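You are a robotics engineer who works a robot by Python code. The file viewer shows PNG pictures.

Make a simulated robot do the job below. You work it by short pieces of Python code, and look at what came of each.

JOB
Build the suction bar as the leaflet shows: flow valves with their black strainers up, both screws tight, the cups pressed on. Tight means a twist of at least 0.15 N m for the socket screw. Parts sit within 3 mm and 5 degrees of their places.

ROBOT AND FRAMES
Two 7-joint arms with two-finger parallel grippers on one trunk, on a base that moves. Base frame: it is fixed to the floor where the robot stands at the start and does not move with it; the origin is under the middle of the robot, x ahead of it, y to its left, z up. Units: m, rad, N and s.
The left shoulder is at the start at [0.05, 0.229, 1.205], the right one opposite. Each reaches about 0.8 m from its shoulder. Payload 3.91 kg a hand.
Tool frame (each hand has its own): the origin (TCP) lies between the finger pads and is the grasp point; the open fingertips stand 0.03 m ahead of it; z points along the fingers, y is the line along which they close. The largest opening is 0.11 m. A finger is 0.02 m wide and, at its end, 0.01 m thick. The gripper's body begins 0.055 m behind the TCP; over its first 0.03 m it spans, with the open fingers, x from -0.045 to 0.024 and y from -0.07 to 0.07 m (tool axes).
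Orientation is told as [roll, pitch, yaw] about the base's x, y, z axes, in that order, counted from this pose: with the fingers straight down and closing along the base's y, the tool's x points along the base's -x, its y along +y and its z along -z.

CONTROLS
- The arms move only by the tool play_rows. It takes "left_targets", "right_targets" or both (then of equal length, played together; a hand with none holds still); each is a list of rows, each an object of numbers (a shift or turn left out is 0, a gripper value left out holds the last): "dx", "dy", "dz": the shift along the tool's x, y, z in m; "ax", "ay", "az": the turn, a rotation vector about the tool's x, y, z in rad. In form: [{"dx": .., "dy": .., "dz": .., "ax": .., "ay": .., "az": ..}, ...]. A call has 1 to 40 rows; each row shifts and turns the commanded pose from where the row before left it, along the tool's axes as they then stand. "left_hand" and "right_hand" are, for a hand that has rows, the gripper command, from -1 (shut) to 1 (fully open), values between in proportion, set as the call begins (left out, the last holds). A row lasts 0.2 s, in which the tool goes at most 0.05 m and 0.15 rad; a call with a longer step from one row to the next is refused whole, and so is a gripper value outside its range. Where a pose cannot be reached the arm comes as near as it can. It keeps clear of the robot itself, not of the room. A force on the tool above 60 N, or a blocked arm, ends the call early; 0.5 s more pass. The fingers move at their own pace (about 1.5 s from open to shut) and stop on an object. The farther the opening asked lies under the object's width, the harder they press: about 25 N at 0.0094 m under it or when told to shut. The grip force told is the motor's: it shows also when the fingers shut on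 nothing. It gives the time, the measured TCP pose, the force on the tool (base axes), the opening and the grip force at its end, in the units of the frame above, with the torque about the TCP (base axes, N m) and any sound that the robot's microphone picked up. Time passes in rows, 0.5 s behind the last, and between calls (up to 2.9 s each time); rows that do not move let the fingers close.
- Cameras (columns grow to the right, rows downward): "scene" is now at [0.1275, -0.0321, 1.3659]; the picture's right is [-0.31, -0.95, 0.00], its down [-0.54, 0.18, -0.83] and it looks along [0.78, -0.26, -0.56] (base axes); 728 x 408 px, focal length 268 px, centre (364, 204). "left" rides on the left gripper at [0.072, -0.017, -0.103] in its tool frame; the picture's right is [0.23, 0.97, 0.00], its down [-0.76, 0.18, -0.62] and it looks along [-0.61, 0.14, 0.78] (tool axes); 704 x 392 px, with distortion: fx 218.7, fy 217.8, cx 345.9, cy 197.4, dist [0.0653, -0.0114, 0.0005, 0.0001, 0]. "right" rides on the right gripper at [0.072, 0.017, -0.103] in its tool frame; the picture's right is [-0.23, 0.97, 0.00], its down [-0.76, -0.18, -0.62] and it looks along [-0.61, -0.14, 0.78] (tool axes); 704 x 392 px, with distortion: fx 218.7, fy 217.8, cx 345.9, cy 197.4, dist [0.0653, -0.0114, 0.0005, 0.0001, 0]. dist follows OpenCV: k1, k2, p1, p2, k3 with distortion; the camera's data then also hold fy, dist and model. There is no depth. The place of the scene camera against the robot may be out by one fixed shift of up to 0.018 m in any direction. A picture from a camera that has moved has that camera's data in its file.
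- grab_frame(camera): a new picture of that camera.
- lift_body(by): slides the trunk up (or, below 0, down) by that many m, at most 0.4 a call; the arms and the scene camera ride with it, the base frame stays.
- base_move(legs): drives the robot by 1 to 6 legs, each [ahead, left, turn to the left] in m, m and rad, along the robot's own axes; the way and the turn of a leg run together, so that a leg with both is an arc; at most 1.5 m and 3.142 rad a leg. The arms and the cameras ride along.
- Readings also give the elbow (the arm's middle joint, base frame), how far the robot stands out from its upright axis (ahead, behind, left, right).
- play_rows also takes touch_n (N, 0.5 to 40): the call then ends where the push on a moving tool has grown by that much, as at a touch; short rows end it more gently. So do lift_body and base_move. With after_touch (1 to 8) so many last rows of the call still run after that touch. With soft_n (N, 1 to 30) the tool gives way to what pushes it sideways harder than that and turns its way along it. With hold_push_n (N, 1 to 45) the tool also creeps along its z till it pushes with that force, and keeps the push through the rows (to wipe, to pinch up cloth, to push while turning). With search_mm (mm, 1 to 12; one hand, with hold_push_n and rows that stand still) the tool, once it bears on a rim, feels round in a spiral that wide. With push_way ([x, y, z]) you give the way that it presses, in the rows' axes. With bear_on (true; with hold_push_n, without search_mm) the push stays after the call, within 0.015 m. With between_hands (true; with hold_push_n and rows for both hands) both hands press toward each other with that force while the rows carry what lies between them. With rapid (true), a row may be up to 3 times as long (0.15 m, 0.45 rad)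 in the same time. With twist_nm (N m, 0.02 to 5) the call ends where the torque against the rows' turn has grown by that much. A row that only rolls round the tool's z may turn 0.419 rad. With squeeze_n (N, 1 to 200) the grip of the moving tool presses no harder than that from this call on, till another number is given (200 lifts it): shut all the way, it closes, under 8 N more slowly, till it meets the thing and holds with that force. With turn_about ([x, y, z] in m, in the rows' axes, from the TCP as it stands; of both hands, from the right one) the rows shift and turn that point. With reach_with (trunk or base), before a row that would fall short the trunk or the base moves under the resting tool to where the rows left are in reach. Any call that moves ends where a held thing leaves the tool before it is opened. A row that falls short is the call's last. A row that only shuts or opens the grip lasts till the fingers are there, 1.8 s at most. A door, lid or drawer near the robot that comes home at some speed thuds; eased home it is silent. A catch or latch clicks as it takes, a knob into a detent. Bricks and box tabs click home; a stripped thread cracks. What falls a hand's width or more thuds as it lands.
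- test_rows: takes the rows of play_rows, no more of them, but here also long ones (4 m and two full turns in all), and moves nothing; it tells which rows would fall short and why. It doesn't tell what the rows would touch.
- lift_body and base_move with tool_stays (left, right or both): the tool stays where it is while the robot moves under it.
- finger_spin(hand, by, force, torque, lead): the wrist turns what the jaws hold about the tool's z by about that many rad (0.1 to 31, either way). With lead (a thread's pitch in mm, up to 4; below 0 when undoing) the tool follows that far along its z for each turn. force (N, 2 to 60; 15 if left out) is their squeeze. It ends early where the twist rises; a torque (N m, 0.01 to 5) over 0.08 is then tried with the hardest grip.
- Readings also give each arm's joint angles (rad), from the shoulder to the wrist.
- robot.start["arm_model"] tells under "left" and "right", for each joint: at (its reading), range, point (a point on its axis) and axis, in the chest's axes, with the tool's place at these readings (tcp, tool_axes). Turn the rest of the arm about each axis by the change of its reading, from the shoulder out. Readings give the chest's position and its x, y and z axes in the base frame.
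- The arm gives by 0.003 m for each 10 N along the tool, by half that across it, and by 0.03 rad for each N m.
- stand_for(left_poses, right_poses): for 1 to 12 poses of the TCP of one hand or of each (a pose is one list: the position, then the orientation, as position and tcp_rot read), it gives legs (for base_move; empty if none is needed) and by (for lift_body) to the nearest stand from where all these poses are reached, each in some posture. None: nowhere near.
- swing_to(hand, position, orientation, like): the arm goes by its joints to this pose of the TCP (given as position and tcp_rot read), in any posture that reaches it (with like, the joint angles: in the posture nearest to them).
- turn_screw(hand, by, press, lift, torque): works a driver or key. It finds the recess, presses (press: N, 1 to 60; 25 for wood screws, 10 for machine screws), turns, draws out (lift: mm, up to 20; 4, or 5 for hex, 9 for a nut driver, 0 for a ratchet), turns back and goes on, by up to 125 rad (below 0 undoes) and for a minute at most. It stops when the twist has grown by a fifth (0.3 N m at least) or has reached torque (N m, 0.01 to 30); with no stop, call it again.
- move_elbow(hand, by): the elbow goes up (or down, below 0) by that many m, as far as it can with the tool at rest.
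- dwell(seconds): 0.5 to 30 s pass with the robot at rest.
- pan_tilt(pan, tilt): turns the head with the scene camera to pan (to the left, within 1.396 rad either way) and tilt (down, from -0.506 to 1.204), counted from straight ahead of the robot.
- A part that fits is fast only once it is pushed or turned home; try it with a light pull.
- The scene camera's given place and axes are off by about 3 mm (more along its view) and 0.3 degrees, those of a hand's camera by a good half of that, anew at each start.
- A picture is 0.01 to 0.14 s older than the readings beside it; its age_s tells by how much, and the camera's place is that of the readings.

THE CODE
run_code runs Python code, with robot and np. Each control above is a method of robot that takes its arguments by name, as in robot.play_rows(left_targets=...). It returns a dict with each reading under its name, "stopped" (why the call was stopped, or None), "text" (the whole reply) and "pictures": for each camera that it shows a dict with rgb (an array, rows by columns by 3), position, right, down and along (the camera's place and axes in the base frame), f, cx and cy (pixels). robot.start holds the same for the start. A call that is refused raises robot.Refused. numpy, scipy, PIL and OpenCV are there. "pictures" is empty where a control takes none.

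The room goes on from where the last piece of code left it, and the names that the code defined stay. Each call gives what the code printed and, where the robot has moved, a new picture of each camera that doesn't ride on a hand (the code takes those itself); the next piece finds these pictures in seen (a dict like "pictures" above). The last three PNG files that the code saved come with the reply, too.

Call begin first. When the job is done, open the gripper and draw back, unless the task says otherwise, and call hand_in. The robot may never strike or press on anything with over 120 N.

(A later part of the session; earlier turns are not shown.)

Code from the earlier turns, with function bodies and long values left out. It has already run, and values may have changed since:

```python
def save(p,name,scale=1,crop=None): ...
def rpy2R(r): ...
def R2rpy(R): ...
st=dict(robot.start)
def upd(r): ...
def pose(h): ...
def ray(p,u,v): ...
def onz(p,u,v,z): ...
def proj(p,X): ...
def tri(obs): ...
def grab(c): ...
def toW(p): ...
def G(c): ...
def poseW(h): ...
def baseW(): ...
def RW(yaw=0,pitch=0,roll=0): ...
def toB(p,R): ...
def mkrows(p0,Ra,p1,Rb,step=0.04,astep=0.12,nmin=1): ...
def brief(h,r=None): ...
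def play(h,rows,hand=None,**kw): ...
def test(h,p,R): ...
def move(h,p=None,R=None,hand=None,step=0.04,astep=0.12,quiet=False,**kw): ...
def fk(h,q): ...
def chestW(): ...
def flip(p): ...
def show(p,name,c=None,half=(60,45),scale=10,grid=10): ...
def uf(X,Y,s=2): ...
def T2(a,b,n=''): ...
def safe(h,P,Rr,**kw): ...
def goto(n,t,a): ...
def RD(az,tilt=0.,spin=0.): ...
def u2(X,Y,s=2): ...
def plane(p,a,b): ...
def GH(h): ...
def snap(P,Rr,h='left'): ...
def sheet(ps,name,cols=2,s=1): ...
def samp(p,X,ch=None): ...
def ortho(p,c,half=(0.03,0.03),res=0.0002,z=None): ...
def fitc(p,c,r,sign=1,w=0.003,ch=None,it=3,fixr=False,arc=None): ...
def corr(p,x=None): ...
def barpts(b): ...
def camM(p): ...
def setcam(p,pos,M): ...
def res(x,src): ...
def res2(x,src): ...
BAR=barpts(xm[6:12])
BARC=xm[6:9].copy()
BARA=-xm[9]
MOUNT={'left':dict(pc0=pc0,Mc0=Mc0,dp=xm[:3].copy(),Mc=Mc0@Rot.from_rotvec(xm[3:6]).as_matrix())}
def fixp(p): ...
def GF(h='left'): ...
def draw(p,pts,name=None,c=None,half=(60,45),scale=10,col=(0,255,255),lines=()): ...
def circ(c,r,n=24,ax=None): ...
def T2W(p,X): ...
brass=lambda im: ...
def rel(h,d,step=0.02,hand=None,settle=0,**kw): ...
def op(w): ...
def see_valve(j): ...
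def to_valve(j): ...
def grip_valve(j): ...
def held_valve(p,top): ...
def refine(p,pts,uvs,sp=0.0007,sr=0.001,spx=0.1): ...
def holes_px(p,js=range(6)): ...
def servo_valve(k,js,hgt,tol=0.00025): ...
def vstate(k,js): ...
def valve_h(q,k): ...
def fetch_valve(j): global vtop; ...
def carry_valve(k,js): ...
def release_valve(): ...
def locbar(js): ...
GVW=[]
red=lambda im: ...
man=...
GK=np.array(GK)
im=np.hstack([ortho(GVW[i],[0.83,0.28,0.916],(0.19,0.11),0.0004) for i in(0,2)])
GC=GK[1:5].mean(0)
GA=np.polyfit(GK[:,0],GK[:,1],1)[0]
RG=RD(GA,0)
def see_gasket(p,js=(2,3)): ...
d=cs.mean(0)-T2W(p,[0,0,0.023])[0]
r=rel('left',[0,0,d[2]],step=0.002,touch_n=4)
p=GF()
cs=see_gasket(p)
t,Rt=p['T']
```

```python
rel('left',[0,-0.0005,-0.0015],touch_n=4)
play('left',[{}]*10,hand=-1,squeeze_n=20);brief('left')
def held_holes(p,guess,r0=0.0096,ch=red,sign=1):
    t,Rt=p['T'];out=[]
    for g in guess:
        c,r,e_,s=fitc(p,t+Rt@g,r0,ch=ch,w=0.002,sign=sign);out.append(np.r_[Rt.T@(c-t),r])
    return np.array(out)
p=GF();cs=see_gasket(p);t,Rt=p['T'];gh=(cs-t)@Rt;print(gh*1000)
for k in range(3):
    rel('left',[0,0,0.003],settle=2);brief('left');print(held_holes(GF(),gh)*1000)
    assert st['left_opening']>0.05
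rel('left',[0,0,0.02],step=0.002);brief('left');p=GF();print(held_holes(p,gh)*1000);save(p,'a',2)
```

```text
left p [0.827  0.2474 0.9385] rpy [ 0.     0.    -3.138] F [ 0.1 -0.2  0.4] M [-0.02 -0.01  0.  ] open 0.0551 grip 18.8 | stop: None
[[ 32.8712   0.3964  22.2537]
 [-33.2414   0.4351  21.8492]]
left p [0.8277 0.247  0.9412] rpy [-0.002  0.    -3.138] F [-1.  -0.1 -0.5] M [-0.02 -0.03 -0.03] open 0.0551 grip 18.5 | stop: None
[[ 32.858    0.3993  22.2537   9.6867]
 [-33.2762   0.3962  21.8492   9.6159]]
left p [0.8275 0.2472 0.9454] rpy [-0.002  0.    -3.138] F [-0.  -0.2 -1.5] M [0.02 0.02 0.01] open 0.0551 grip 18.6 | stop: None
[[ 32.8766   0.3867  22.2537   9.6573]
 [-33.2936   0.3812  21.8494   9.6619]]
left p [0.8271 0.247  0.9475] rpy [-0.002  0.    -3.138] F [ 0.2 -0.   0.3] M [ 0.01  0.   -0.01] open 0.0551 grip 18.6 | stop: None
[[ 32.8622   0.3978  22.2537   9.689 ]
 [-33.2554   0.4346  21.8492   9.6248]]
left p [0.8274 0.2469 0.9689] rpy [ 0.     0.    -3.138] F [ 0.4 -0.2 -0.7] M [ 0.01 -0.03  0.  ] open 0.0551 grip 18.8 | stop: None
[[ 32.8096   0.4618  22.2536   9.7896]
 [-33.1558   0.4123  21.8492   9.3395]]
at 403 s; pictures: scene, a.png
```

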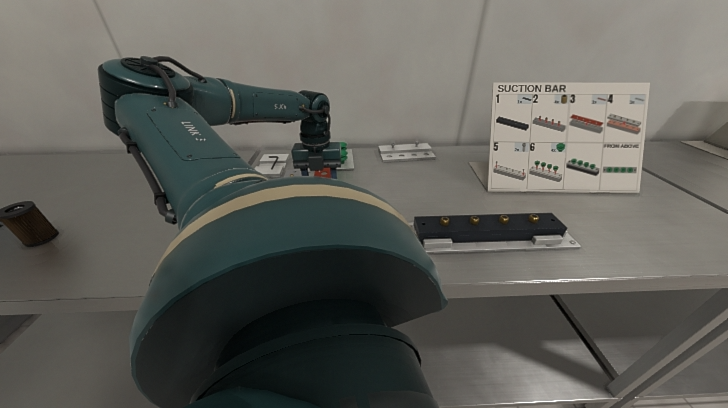

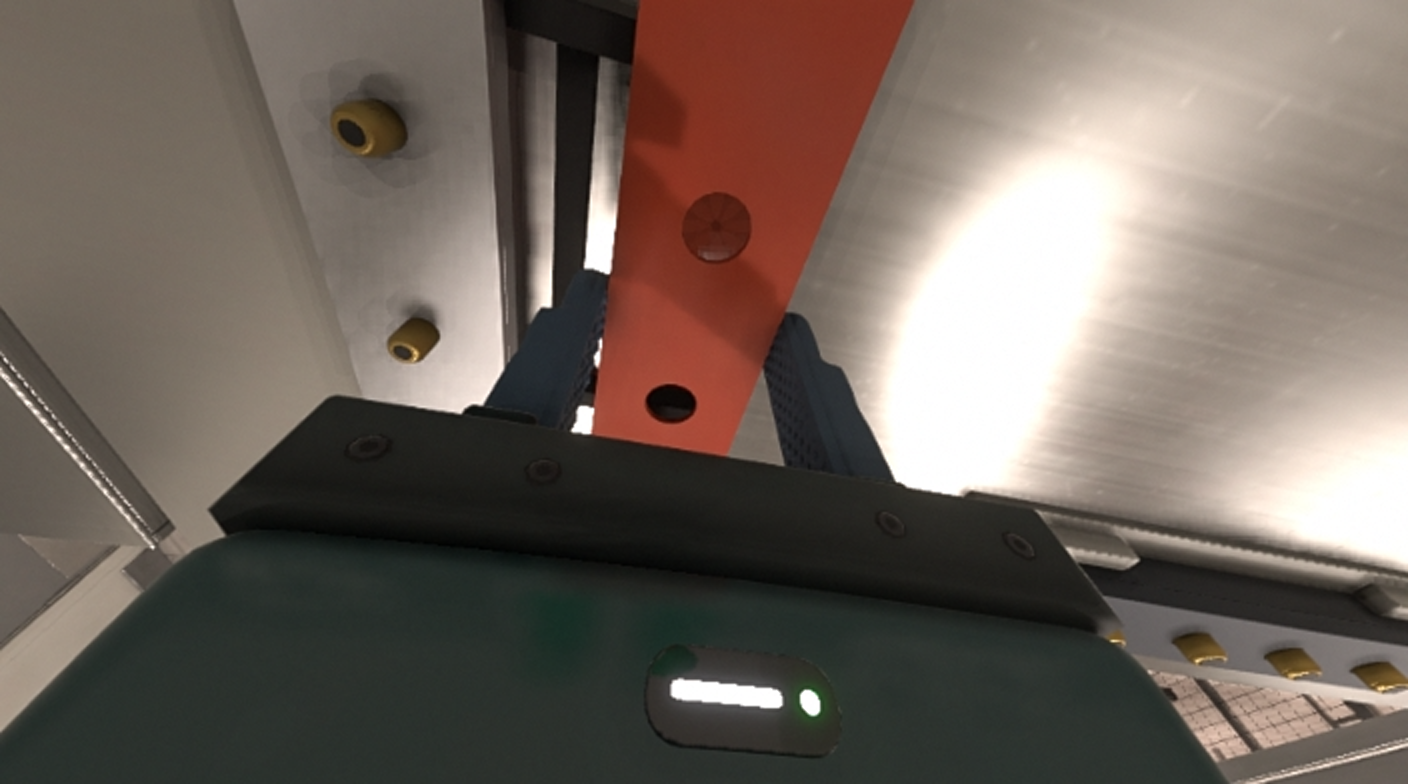

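```python
MOUNT['left']['dp'][1]-=0.0004
gh[:,1]-=0.0004
rel('left',[0,0,0.045],step=0.004)
RB=RD(-np.pi/2+BARA,0);print(RB[:,0],(BAR[5]-BAR[0])/0.29)
safe('left',[0.78,0.12,1.015],RB,step=0.008,astep=0.05);assert st['left_opening']>0.05
goto(0.06,-0.02,-1.35);assert st['left_opening']>0.05
safe('left',BARC+[0.06,0,0.06],RB,step=0.008)
p=GF();print(held_holes(p,gh)*1000);save(p,'a',2);print(st['left_joint angles'])
```

```text
[-0.0092 -1.      0.    ] [-0.0092 -1.      0.    ]
left p [0.7807 0.1206 1.0159] rpy [ 0.    -0.007  1.559] F [-0.3  0.3 -0.5] M [-0.02 -0.01 -0.04] open 0.0551 grip 18.2 | stop: None
base [ 0.0587 -0.016  -1.354 ] None 414.1
left p [ 0.7417 -0.1313  1.0031] rpy [0.001 0.003 1.56 ] F [-0.1  0.2 -0.5] M [ 0.   -0.01  0.02] open 0.0551 grip 18.2 | stop: None
[[ 33.2563  -0.0789  22.2549   9.5163]
 [-32.6259   0.0065  21.8513   9.2008]]
[1.066, 1.902, -1.119, 1.539, -1.407, 1.545, -0.56]
at 417 s; pictures: scene, a.png
```

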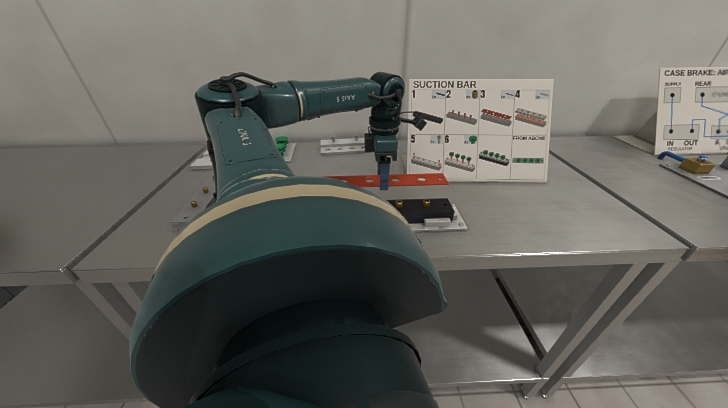

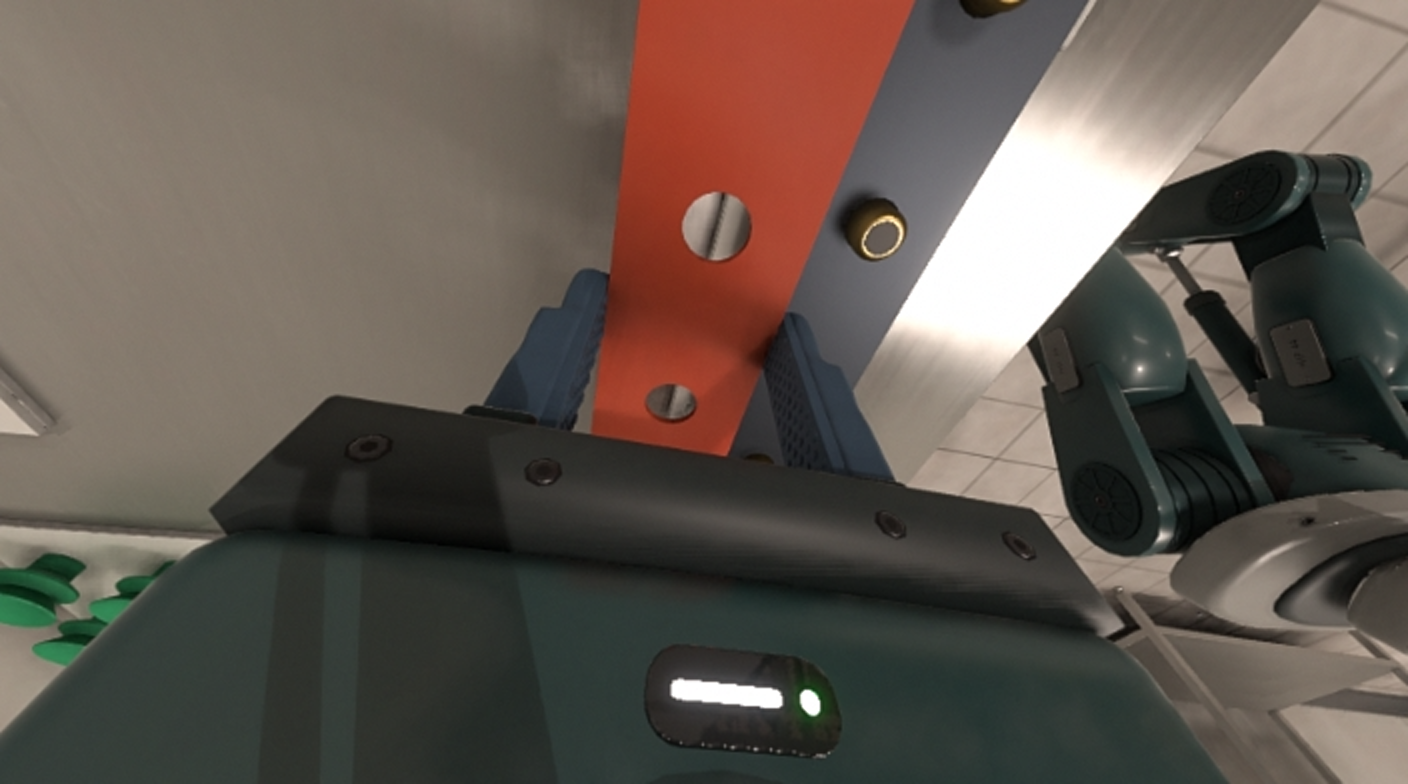

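```python
gc=gh.mean(0)
safe('left',BARC+[0,0,0.028]-RB@gc,RB,step=0.006)
rel('left',[0,0,-0.011],step=0.002,touch_n=3);brief('left')
def gstate():
    p=GF();t,Rt=p['T'];hw=t+gh@Rt.T;vs=[]
    for k in(3,2):
        c,r,e,s=fitc(p,BAR[k]+[0,0,0.013],0.0057,ch=brass,w=0.002);vs.append(c);print(k,'valve seen',((c-BAR[k])*1000).round(2),round(r*1000,2),round(e*1000,3))
    d=np.array(vs)-hw;print('valve - hole',(d*1000).round(2));return p,d
p,d=gstate();show(p,'a',(345,158),(50,65),8)
```

```text
left p [ 0.6833 -0.1331  0.9928] rpy [0.001 0.003 1.56 ] F [-0.6  0.2  0. ] M [-0.01 -0.04 -0.01] open 0.0551 grip 18.3 | stop: None
left p [ 0.6843 -0.1335  0.9806] rpy [0.003 0.003 1.56 ] F [-0.3 -0.6 -1.2] M [ 0.01 -0.01  0.04] open 0.0551 grip 18.6 | stop: None
3 valve seen [ 0.7   0.06 13.  ] 5.74 0.047
2 valve seen [ 0.94 -0.64 13.  ] 5.76 0.041
valve - hole [[-0.58  0.22 -3.45]
 [-0.44 -0.59 -3.62]]
a origin 295 93 scale 8
at 421 s; pictures: scene, a.png
```

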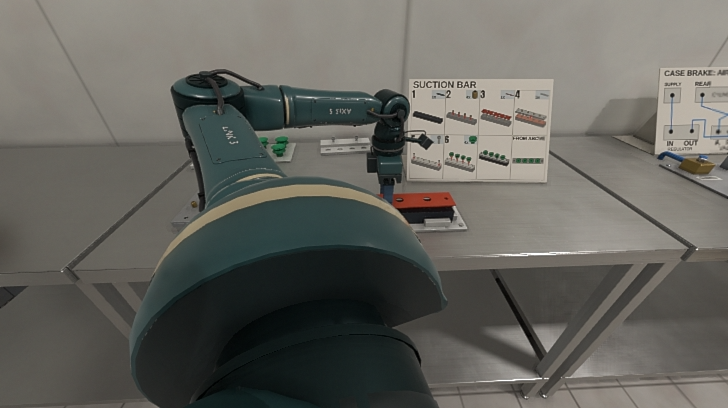

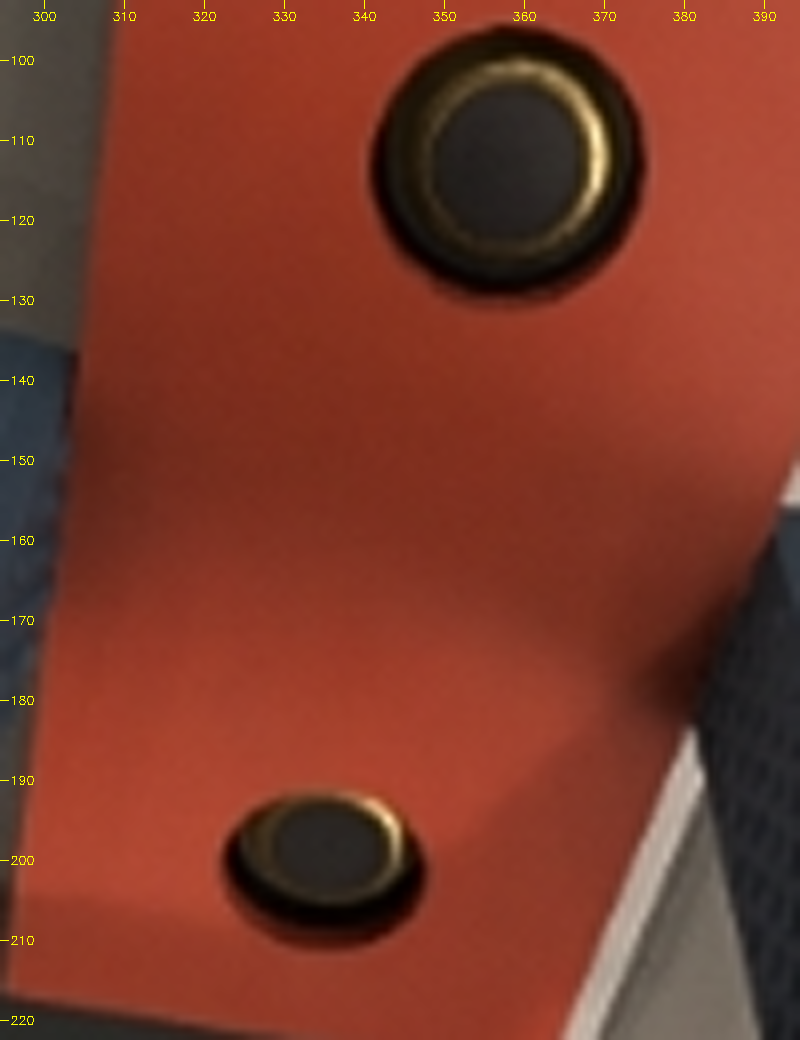

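```python
rel('left',[-0.0005,0,-0.001],settle=1)
p,d=gstate()
r=rel('left',[0,0,-0.009],step=0.001,touch_n=3.5);brief('left')
p,d=gstate();print('tip',T2W(p,[0,0,0.03])[0]-BARC,held_holes(p,gh)*1000);show(p,'a',(345,158),(50,65),8)
show(G('scene'),'b',BARC,(80,30),8)
```

```text
3 valve seen [ 0.67  0.62 13.  ] 5.71 0.045
2 valve seen [ 0.94 -0.18 13.  ] 5.75 0.048
valve - hole [[ 0.08  0.1  -2.71]
 [ 0.27 -0.81 -2.87]]
left p [ 0.6827 -0.1341  0.9714] rpy [0.001 0.003 1.56 ] F [-0.1 -0.  -0.1] M [-0.01 -0.    0.01] open 0.0551 grip 18.3 | stop: None
3 valve seen [ 0.73 -0.14 13.  ] 5.81 0.04
2 valve seen [ 0.9  -0.49 13.  ] 5.92 0.079
valve - hole [[ 0.03  0.47  5.64]
 [ 0.2  -0.    5.5 ]]
tip [ 0.0007 -0.0008 -0.0005] [[ 32.8496   0.0395  22.2536   9.7914]
 [-33.7205  -0.0342  21.8472  10.0465]]
a origin 295 93 scale 8
b origin 306 178 scale 8
at 423 s; pictures: scene, a.png, b.png
```

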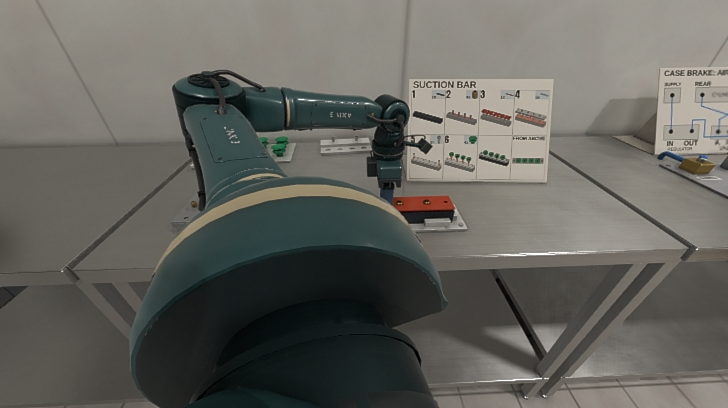

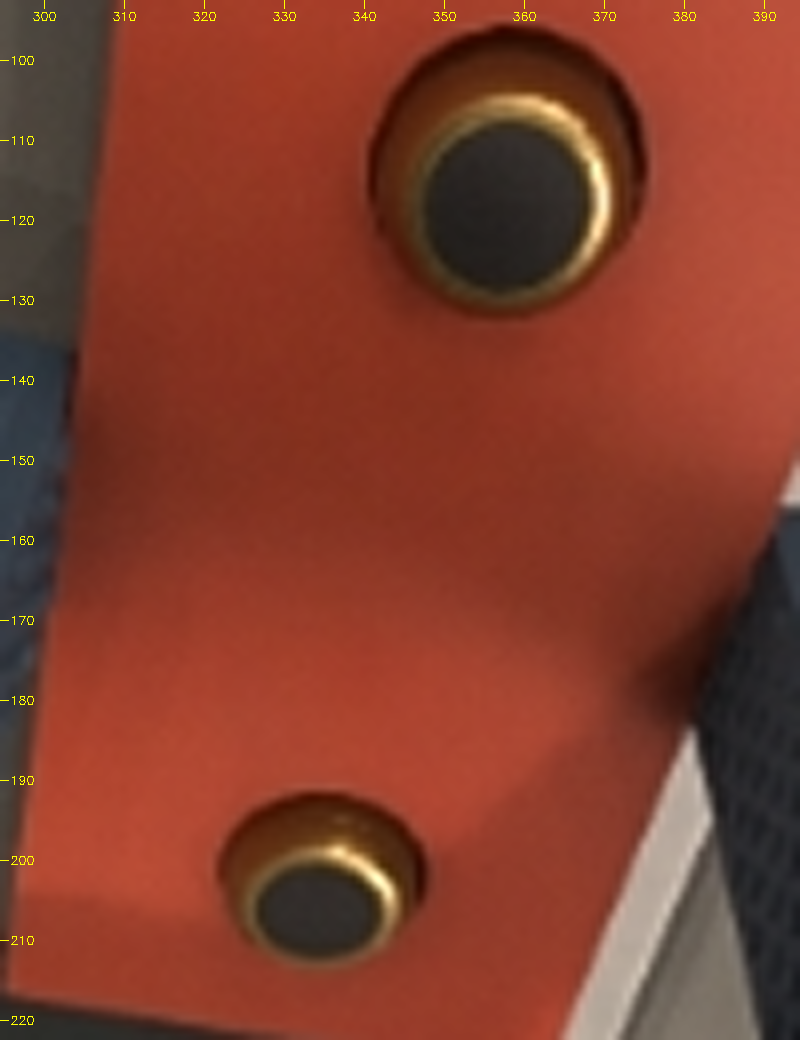

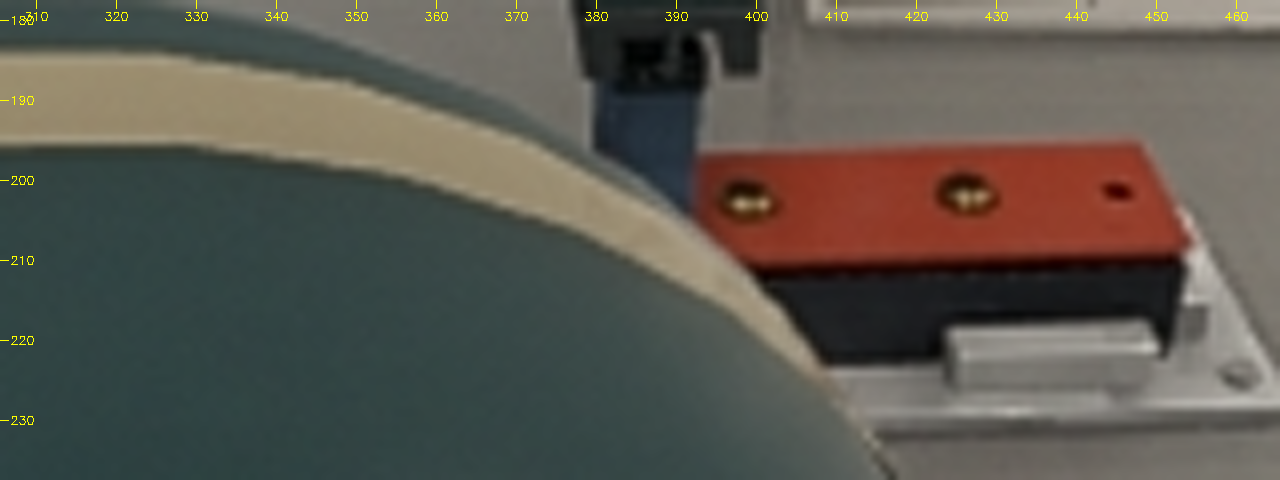

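```python
play('left',[{}]*4,hand=op(0.075));brief('left');print(st['text'].split('\n')[-1])
rel('left',[0,0,0.05],step=0.01)
safe('left',[0.60,-0.133,1.02],RD(0,0.75),hand=1)
p=GF();save(p,'a',2)
for j in(0,5): print(fitc(p,BAR[j]+[0,0,0.002],0.0048,ch=red,w=0.002))
save(ortho(p,BARC+[0,0,0.002],(0.05,0.18),0.00025),'b')
```

```text
left p [ 0.6827 -0.134   0.9714] rpy [0.001 0.003 1.56 ] F [-0.2 -0.3 -1.2] M [ 0.01  0.01 -0.03] open 0.075 grip 0.1 | stop: None
head pan, tilt: [1.3, 0.602]
NOT MOVED: left hand would fall short: row 14, 15 (row 14: joint 4 at its end (1 is at the shoulder); short by 0.006 m and 0.087 rad; the last pose is in reach with the trunk moved by -0.1 m; with reach_with the robot looks for a place from which the rows are in reach)
Traceback (most recent call last):
  File "code69", line 4, in <module>
    safe('left',[0.60,-0.133,1.02],RD(0,0.75),hand=1)
    ~~~~^^^^^^^^^^^^^^^^^^^^^^^^^^^^^^^^^^^^^^^^^^^^^
  File "code21", line 5, in safe
    print('NOT MOVED:',t); raise RuntimeError('short')
                           ^^^^^^^^^^^^^^^^^^^^^^^^^^^
RuntimeError: short
at 426 s; pictures: scene
```

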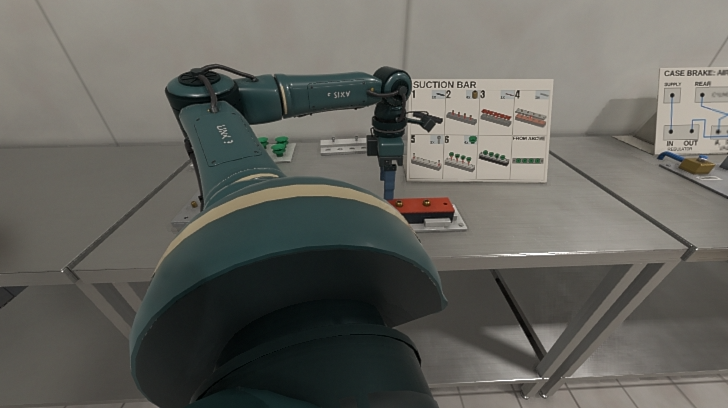

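```python
safe('left',[0.63,-0.133,1.03],RD(0,0.55),hand=1)
p=GF();save(p,'a',2)
for j in(0,5): print(fitc(p,BAR[j]+[0,0,0.002],0.0048,ch=red,w=0.002))
save(ortho(p,BARC+[0,0,0.002],(0.05,0.18),0.00025),'b')
```

```text
left p [ 0.6304 -0.133   1.0302] rpy [ 0.     0.558 -3.133] F [ 0.  -0.6 -0.4] M [-0.02 -0.02 -0.02] open 0.11 grip 0.2 | stop: None
(array([0.685 , 0.0132, 0.9446]), np.float64(0.004440793844985749), 7.126142858690195e-05, 1.2887057858091957)
(array([ 0.6823, -0.2788,  0.9446]), np.float64(0.0042550072528052775), 0.0001322784263513849, 1.2088976407496919)
at 429 s; pictures: scene, a.png, b.png
```

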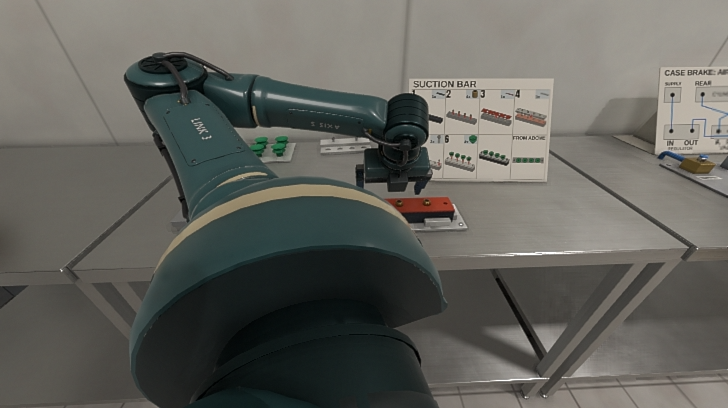

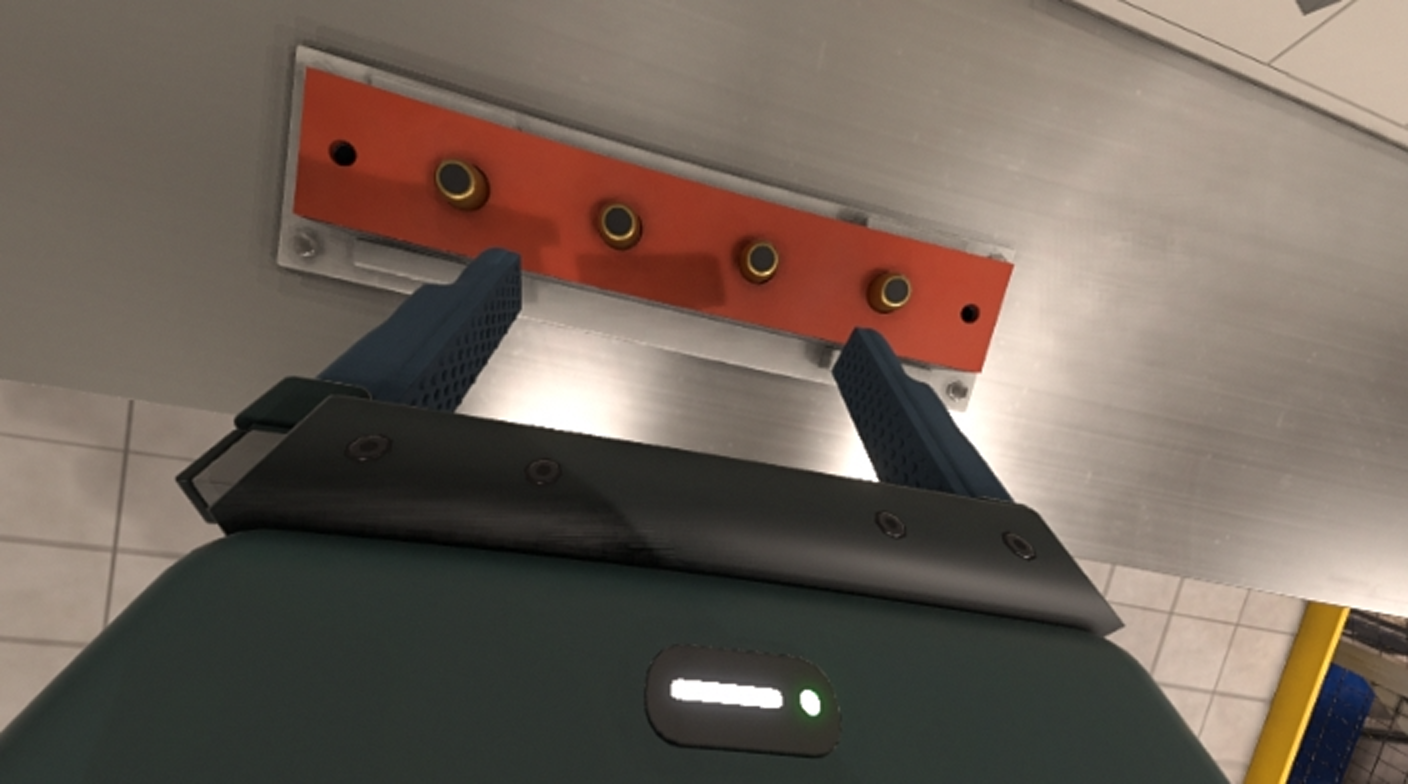

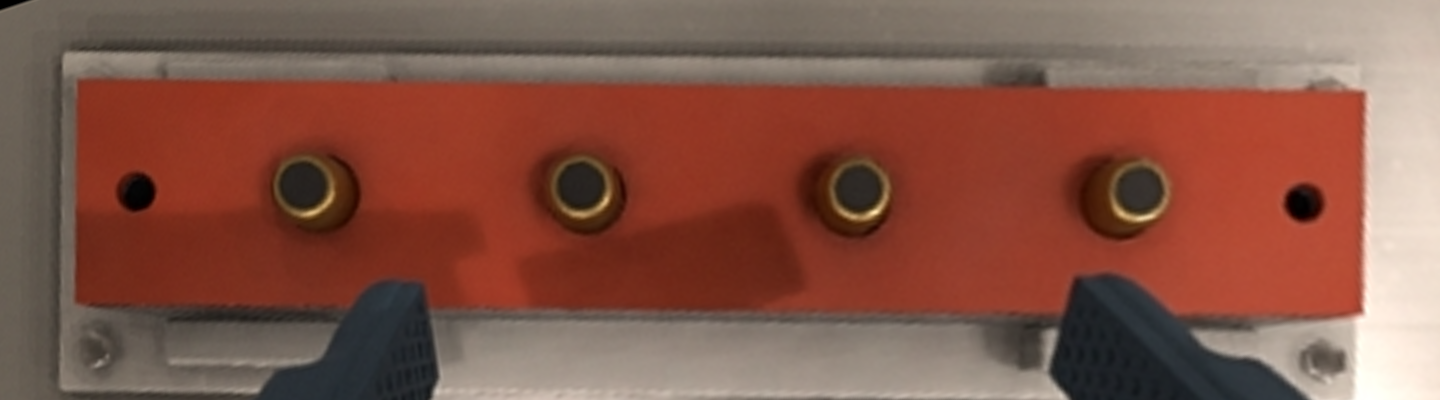

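```python
safe('left',[0.72,0.0,1.05],RD(0,0.2))
goto(0.13,0.28,-1.35)
CV=[]
for P,Rr in(([0.80,0.34,1.06],RD(0,0.3)),([0.83,0.34,1.04],RD(-1.57,0.1)),([0.83,0.42,1.02],RD(-1.57,0.7)),([0.83,0.32,1.02],RD(-1.57,0.0))):
    safe('left',P,Rr,quiet=True);CV.append(GF())
sheet(CV,'a')
```

```text
left p [ 0.72   -0.0006  1.0507] rpy [0.002 0.193 3.137] F [ 0.1  0.1 -0.3] M [ 0.01 -0.02 -0.03] open 0.11 grip 0.0 | stop: None
base [ 0.1309  0.2789 -1.342 ] None 433.3
at 441 s; pictures: scene, a.png
```

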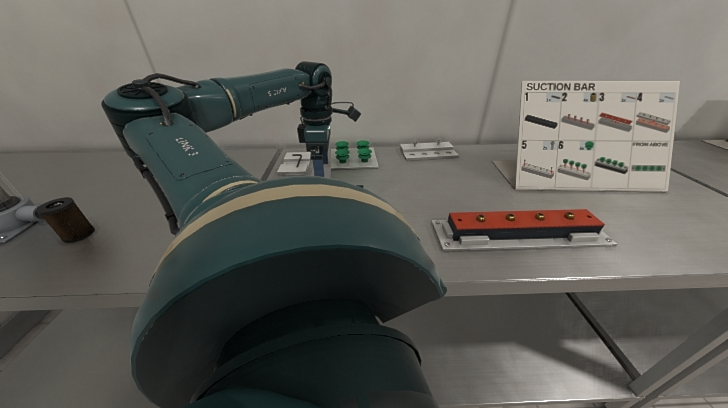

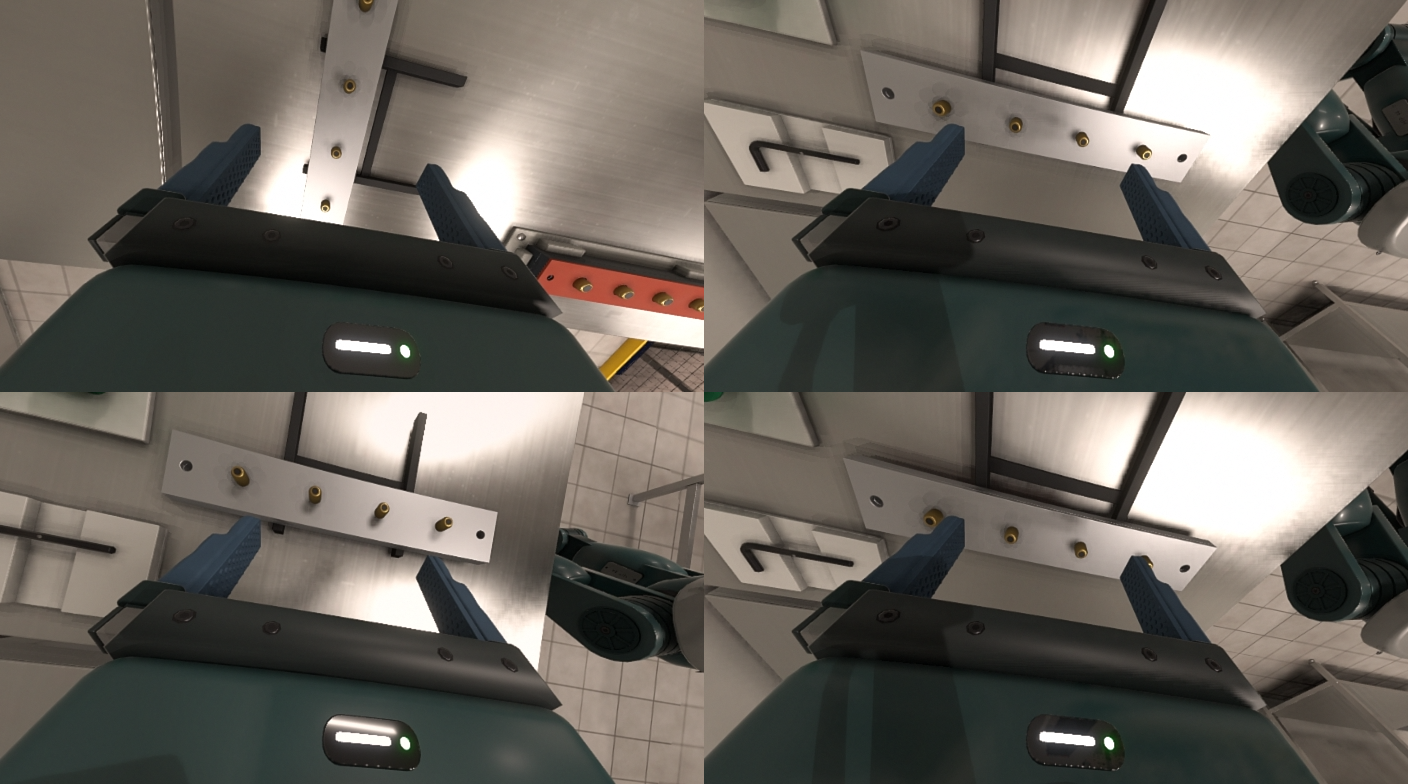

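```python
man={0:{2:(349,86),3:(335,153),4:(325,207)},
1:{0:(184,93),1:(235,108),2:(312,126),3:(380,141),4:(443,154),5:(478,158)},
2:{0:(186,73),1:(237,79),2:(315,98),3:(384,114),4:(448,129),5:(481,142)},
3:{0:(173,109),2:(306,146),3:(378,161),5:(481,177)}}
CK=[]
for j in range(6):
    X,e=tri([(CV[i],*man[i][j]) for i in man if j in man[i]]);ob=[];rs=[]
    for i in man:
        if j in man[i]:
            if j in(0,5): c,r,e_,s=fitc(CV[i],onz(CV[i],*man[i][j],X[2]),0.0047,w=0.002)
            else: c,r,e_,s=fitc(CV[i],onz(CV[i],*man[i][j],X[2]),0.003,ch=brass,w=0.0015)
            ob.append((CV[i],*proj(CV[i],c)[0]));rs.append(round(r,5))
    X,e=tri(ob);CK.append(X);print(j,X,e,rs)
CK=np.array(CK);print(np.linalg.norm(np.diff(CK[:,:2],axis=0),axis=1))
print('corner',tri([(CV[1],157,51),(CV[2],171,37),(CV[3],141,66)]),tri([(CV[1],505,133),(CV[2],497,120),(CV[3],512,153)]))
show(CV[2],'a',(340,115),(110,55),6)
```

```text
0 [0.9723 0.3416 0.9308] [0.0002, 0.0005, 0.0007] [np.float64(0.00455), np.float64(0.00457), np.float64(0.00456)]
1 [0.9265 0.3414 0.9452] [0.0001, 0.0001] [np.float64(0.00288), np.float64(0.00301)]
2 [0.8602 0.3408 0.945 ] [0.0003, 0.0004, 0.0004, 0.0004] [np.float64(0.00299), np.float64(0.00304), np.float64(0.00307), np.float64(0.0029)]
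3 [0.7945 0.3404 0.9451] [0.0002, 0.0003, 0.0004, 0.0003] [np.float64(0.00275), np.float64(0.00281), np.float64(0.0028), np.float64(0.00291)]
4 [0.7293 0.3403 0.946 ] [0.0004, 0.0002, 0.0001] [np.float64(0.00245), np.float64(0.00265), np.float64(0.00288)]
5 [0.6833 0.3397 0.9312] [0.0005, 0.0001, 0.0004] [np.float64(0.00471), np.float64(0.00464), np.float64(0.00462)]
[0.0458 0.0663 0.0657 0.0652 0.046 ]
corner (array([0.9872, 0.3146, 0.9302]), [0.0002, 0.0015, 0.0014]) (array([0.6682, 0.3112, 0.9284]), [0.0011, 0.0013, 0.0005])
a origin 230 60 scale 6
at 441 s; pictures: a.png
```

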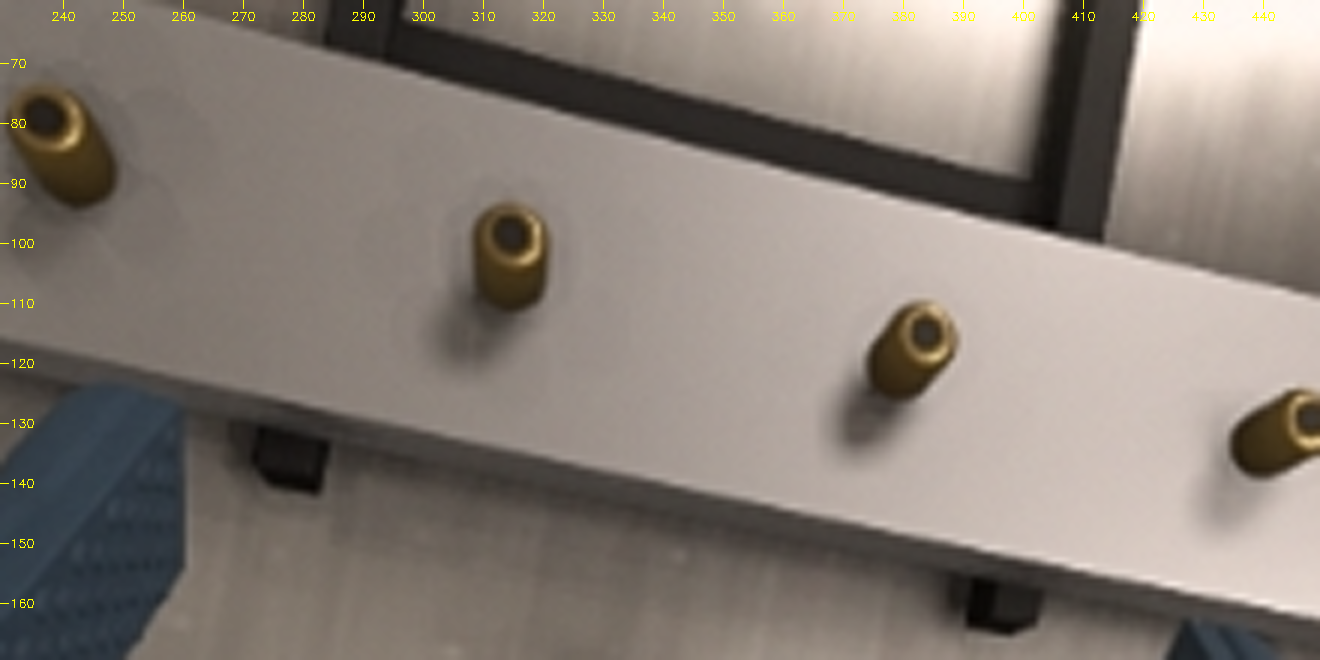

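```python
CC=np.r_[CK[:,:2].mean(0),0.931];CA=np.polyfit(CK[:,0],CK[:,1],1)[0];print(CC,CA)
RC=RD(CA,0)
safe('left',CC+[0,0,0.085],RC,hand=op(0.072))
safe('left',CC+[0,0,0.045],RC)
def see_nips(p):
    return np.array([fitc(p,np.r_[CK[j][:2],0.945],0.003,ch=brass,w=0.002)[0] for j in(2,3)])
p=GF();cs=see_nips(p);d=cs.mean(0)-T2W(p,[0,0,0.030-0.014-0.014])[0];print(cs,d)
rel('left',[d[0],d[1],0]);r=rel('left',[0,0,d[2]],step=0.002,touch_n=4);brief('left')
p=GF();cs=see_nips(p);t,Rt=p['T'];print((cs-t)@Rt*1000);save(p,'a',2)
```

```text
[0.8277 0.3407 0.931 ] 0.006390093497606305
left p [0.8263 0.3395 1.0163] rpy [ 0.002 -0.008 -3.137] F [-0.3 -0.   0.6] M [-0.03 -0.   -0.02] open 0.0717 grip 0.2 | stop: None
left p [0.829  0.3411 0.9768] rpy [ 0.001  0.004 -3.136] F [ 0.9 -0.2  0.4] M [-0.    0.01 -0.02] open 0.0717 grip 0.0 | stop: None
[[0.86   0.3405 0.945 ]
 [0.7941 0.3401 0.945 ]] [-0.0022 -0.0002 -0.0296]
left p [0.8278 0.3406 0.9452] rpy [ 0.001  0.004 -3.136] F [-0.9  0.6 -0.7] M [-0.01 -0.01  0.  ] open 0.0717 grip 0.0 | stop: None
[[ 32.2643   0.1219   1.6447]
 [-33.7198  -0.0299   1.4132]]
at 449 s; pictures: scene, a.png
```

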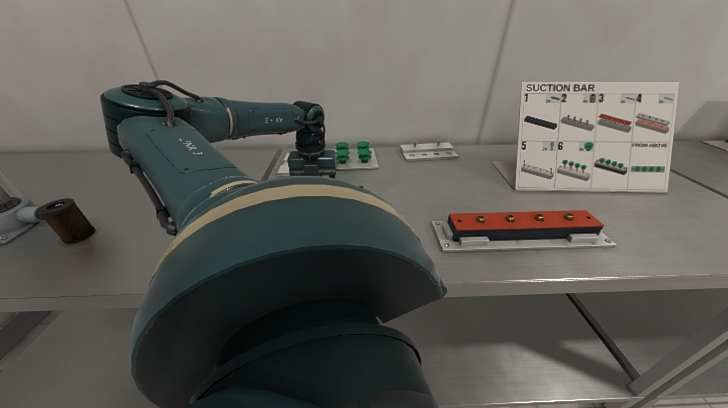

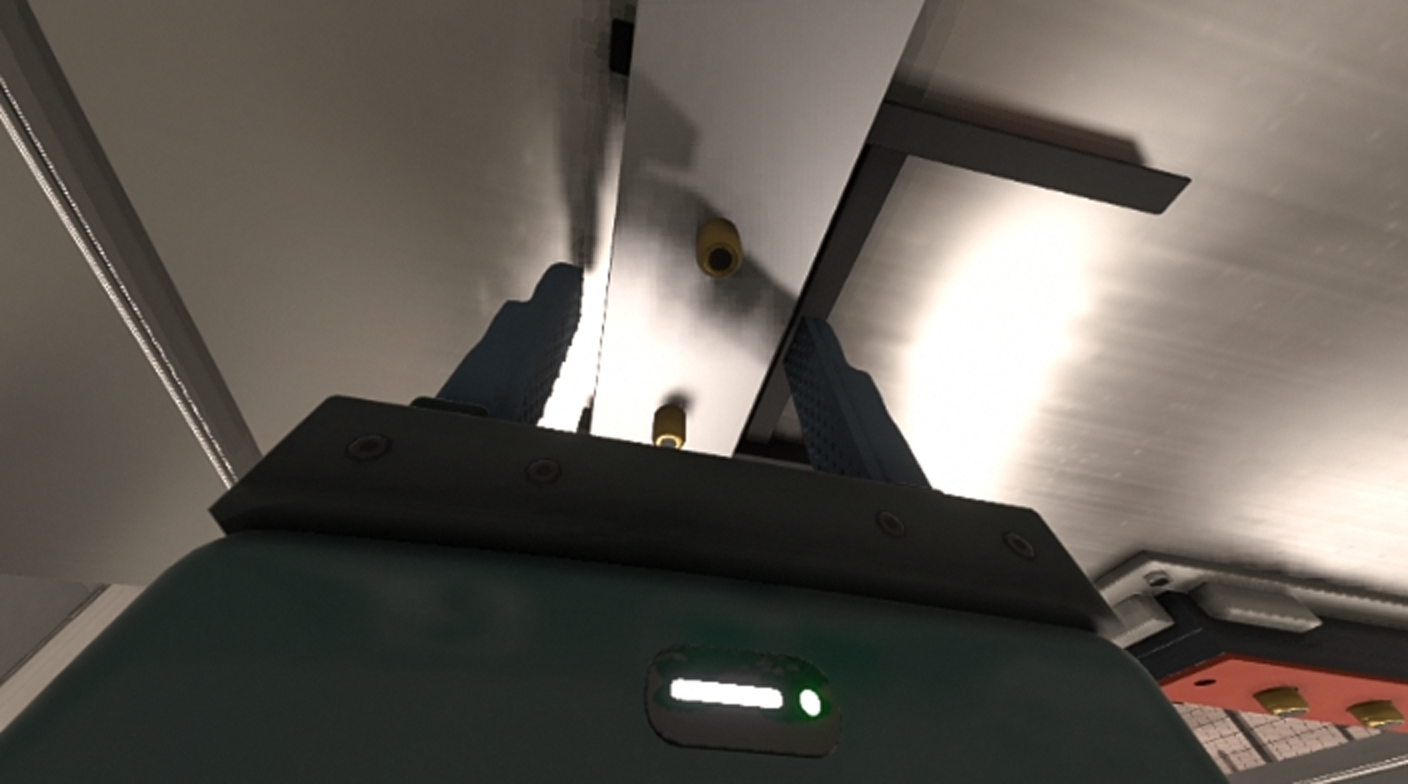

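```python
rel('left',[-0.0007,0,0])
play('left',[{}]*10,hand=-1,squeeze_n=200);brief('left')
p=GF();cs=see_nips(p);t,Rt=p['T'];nh=(cs-t)@Rt;print(nh*1000)
for k in range(3):
    rel('left',[0,0,0.003],settle=2);brief('left');print(held_holes(GF(),nh,0.003,brass)*1000)
    assert st['left_opening']>0.05
rel('left',[0,0,0.02],step=0.002,settle=3);brief('left');p=GF();print(held_holes(p,nh,0.003,brass)*1000);save(p,'a',2)
```

```text
left p [0.8282 0.3411 0.9483] rpy [ 0.001  0.004 -3.136] F [-0.8  0.6  0.9] M [ 0.01 -0.01 -0.01] open 0.0559 grip 25.2 | stop: None
[[ 33.2993   0.013    2.5296]
 [-32.697   -0.0695   2.2496]]
left p [0.8282 0.3411 0.9484] rpy [ 0.001  0.004 -3.136] F [-0.8 -0.3 -4.9] M [-0.01  0.01 -0.01] open 0.0559 grip 25.2 | stop: None
[[ 33.2949   0.0025   2.5296   2.896 ]
 [-32.698   -0.0846   2.2495   2.7606]]
left p [0.8261 0.3415 0.9505] rpy [ 0.001  0.004 -3.136] F [-0.   0.3 -6.7] M [-0.01  0.01 -0.02] open 0.0559 grip 25.2 | stop: None
[[ 33.2956   0.0195   2.5296   2.8985]
 [-32.6857  -0.0622   2.2496   2.751 ]]
left p [0.8268 0.3412 0.9554] rpy [ 0.001  0.004 -3.136] F [ 0.3  0.6 -6.3] M [ 0.01 -0.01 -0.02] open 0.0559 grip 24.8 | stop: None
[[ 33.2956   0.019    2.5296   2.8958]
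 [-32.693   -0.0516   2.2496   2.7313]]
left p [0.8262 0.3407 0.9756] rpy [ 0.001  0.004 -3.136] F [-0.4  0.  -6.7] M [ 0.01 -0.01  0.  ] open 0.0559 grip 25.5 | stop: None
[[ 33.2696  -0.0035   2.5295   2.9154]
 [-32.6865  -0.045    2.2496   2.7259]]
at 458 s; pictures: scene, a.png
```

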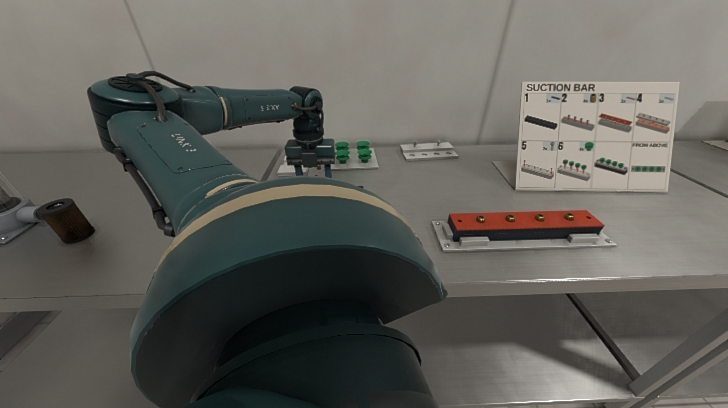

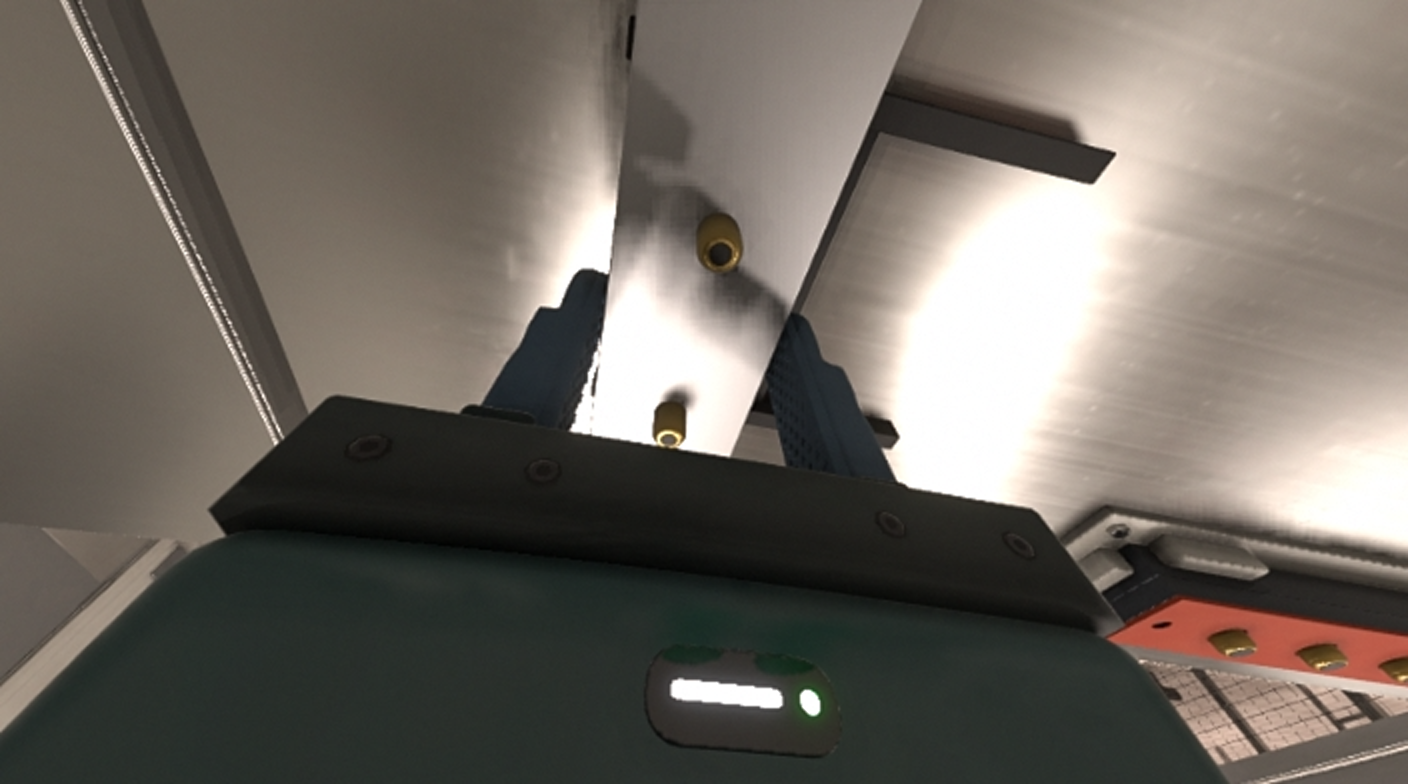

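```python
rel('left',[0,0,0.045],step=0.004)
safe('left',[0.78,0.19,1.02],RB,step=0.008,astep=0.05);assert st['left_opening']>0.05
goto(0.06,0.0,-1.35);assert st['left_opening']>0.05
nc=nh.mean(0)  # nipple-top centre in tool; cover underside is about 29 mm lower
safe('left',BARC+[0.07,0,0.013+0.029+0.012]-RB@nc,RB,step=0.008)
p=GF();print(held_holes(p,nh,0.003,brass)*1000);save(p,'a',2)
c,r,e,s=fitc(p,BAR[3]+[0,0,0.013],0.0057,ch=brass,w=0.002);print((c-BAR[3])*1000,r)
```

```text
left p [0.7812 0.1876 1.0192] rpy [-0.001 -0.005  1.563] F [-0.4  0.4 -7. ] M [-0.02  0.02  0.02] open 0.0559 grip 24.9 | stop: None
base [ 0.0584 -0.0017 -1.346 ] None 469.4
left p [ 0.7527 -0.131   0.9995] rpy [0.002 0.002 1.565] F [-0.7  0.3 -6.8] M [ 0.01 -0.01  0.  ] open 0.0559 grip 25.1 | stop: None
[[ 33.4017   0.2218   2.5302   3.043 ]
 [-32.266    0.2528   2.2509   3.1199]]
[ 0.5917  0.7881 13.    ] 0.0055549391540345855
at 472 s; pictures: scene, a.png
```

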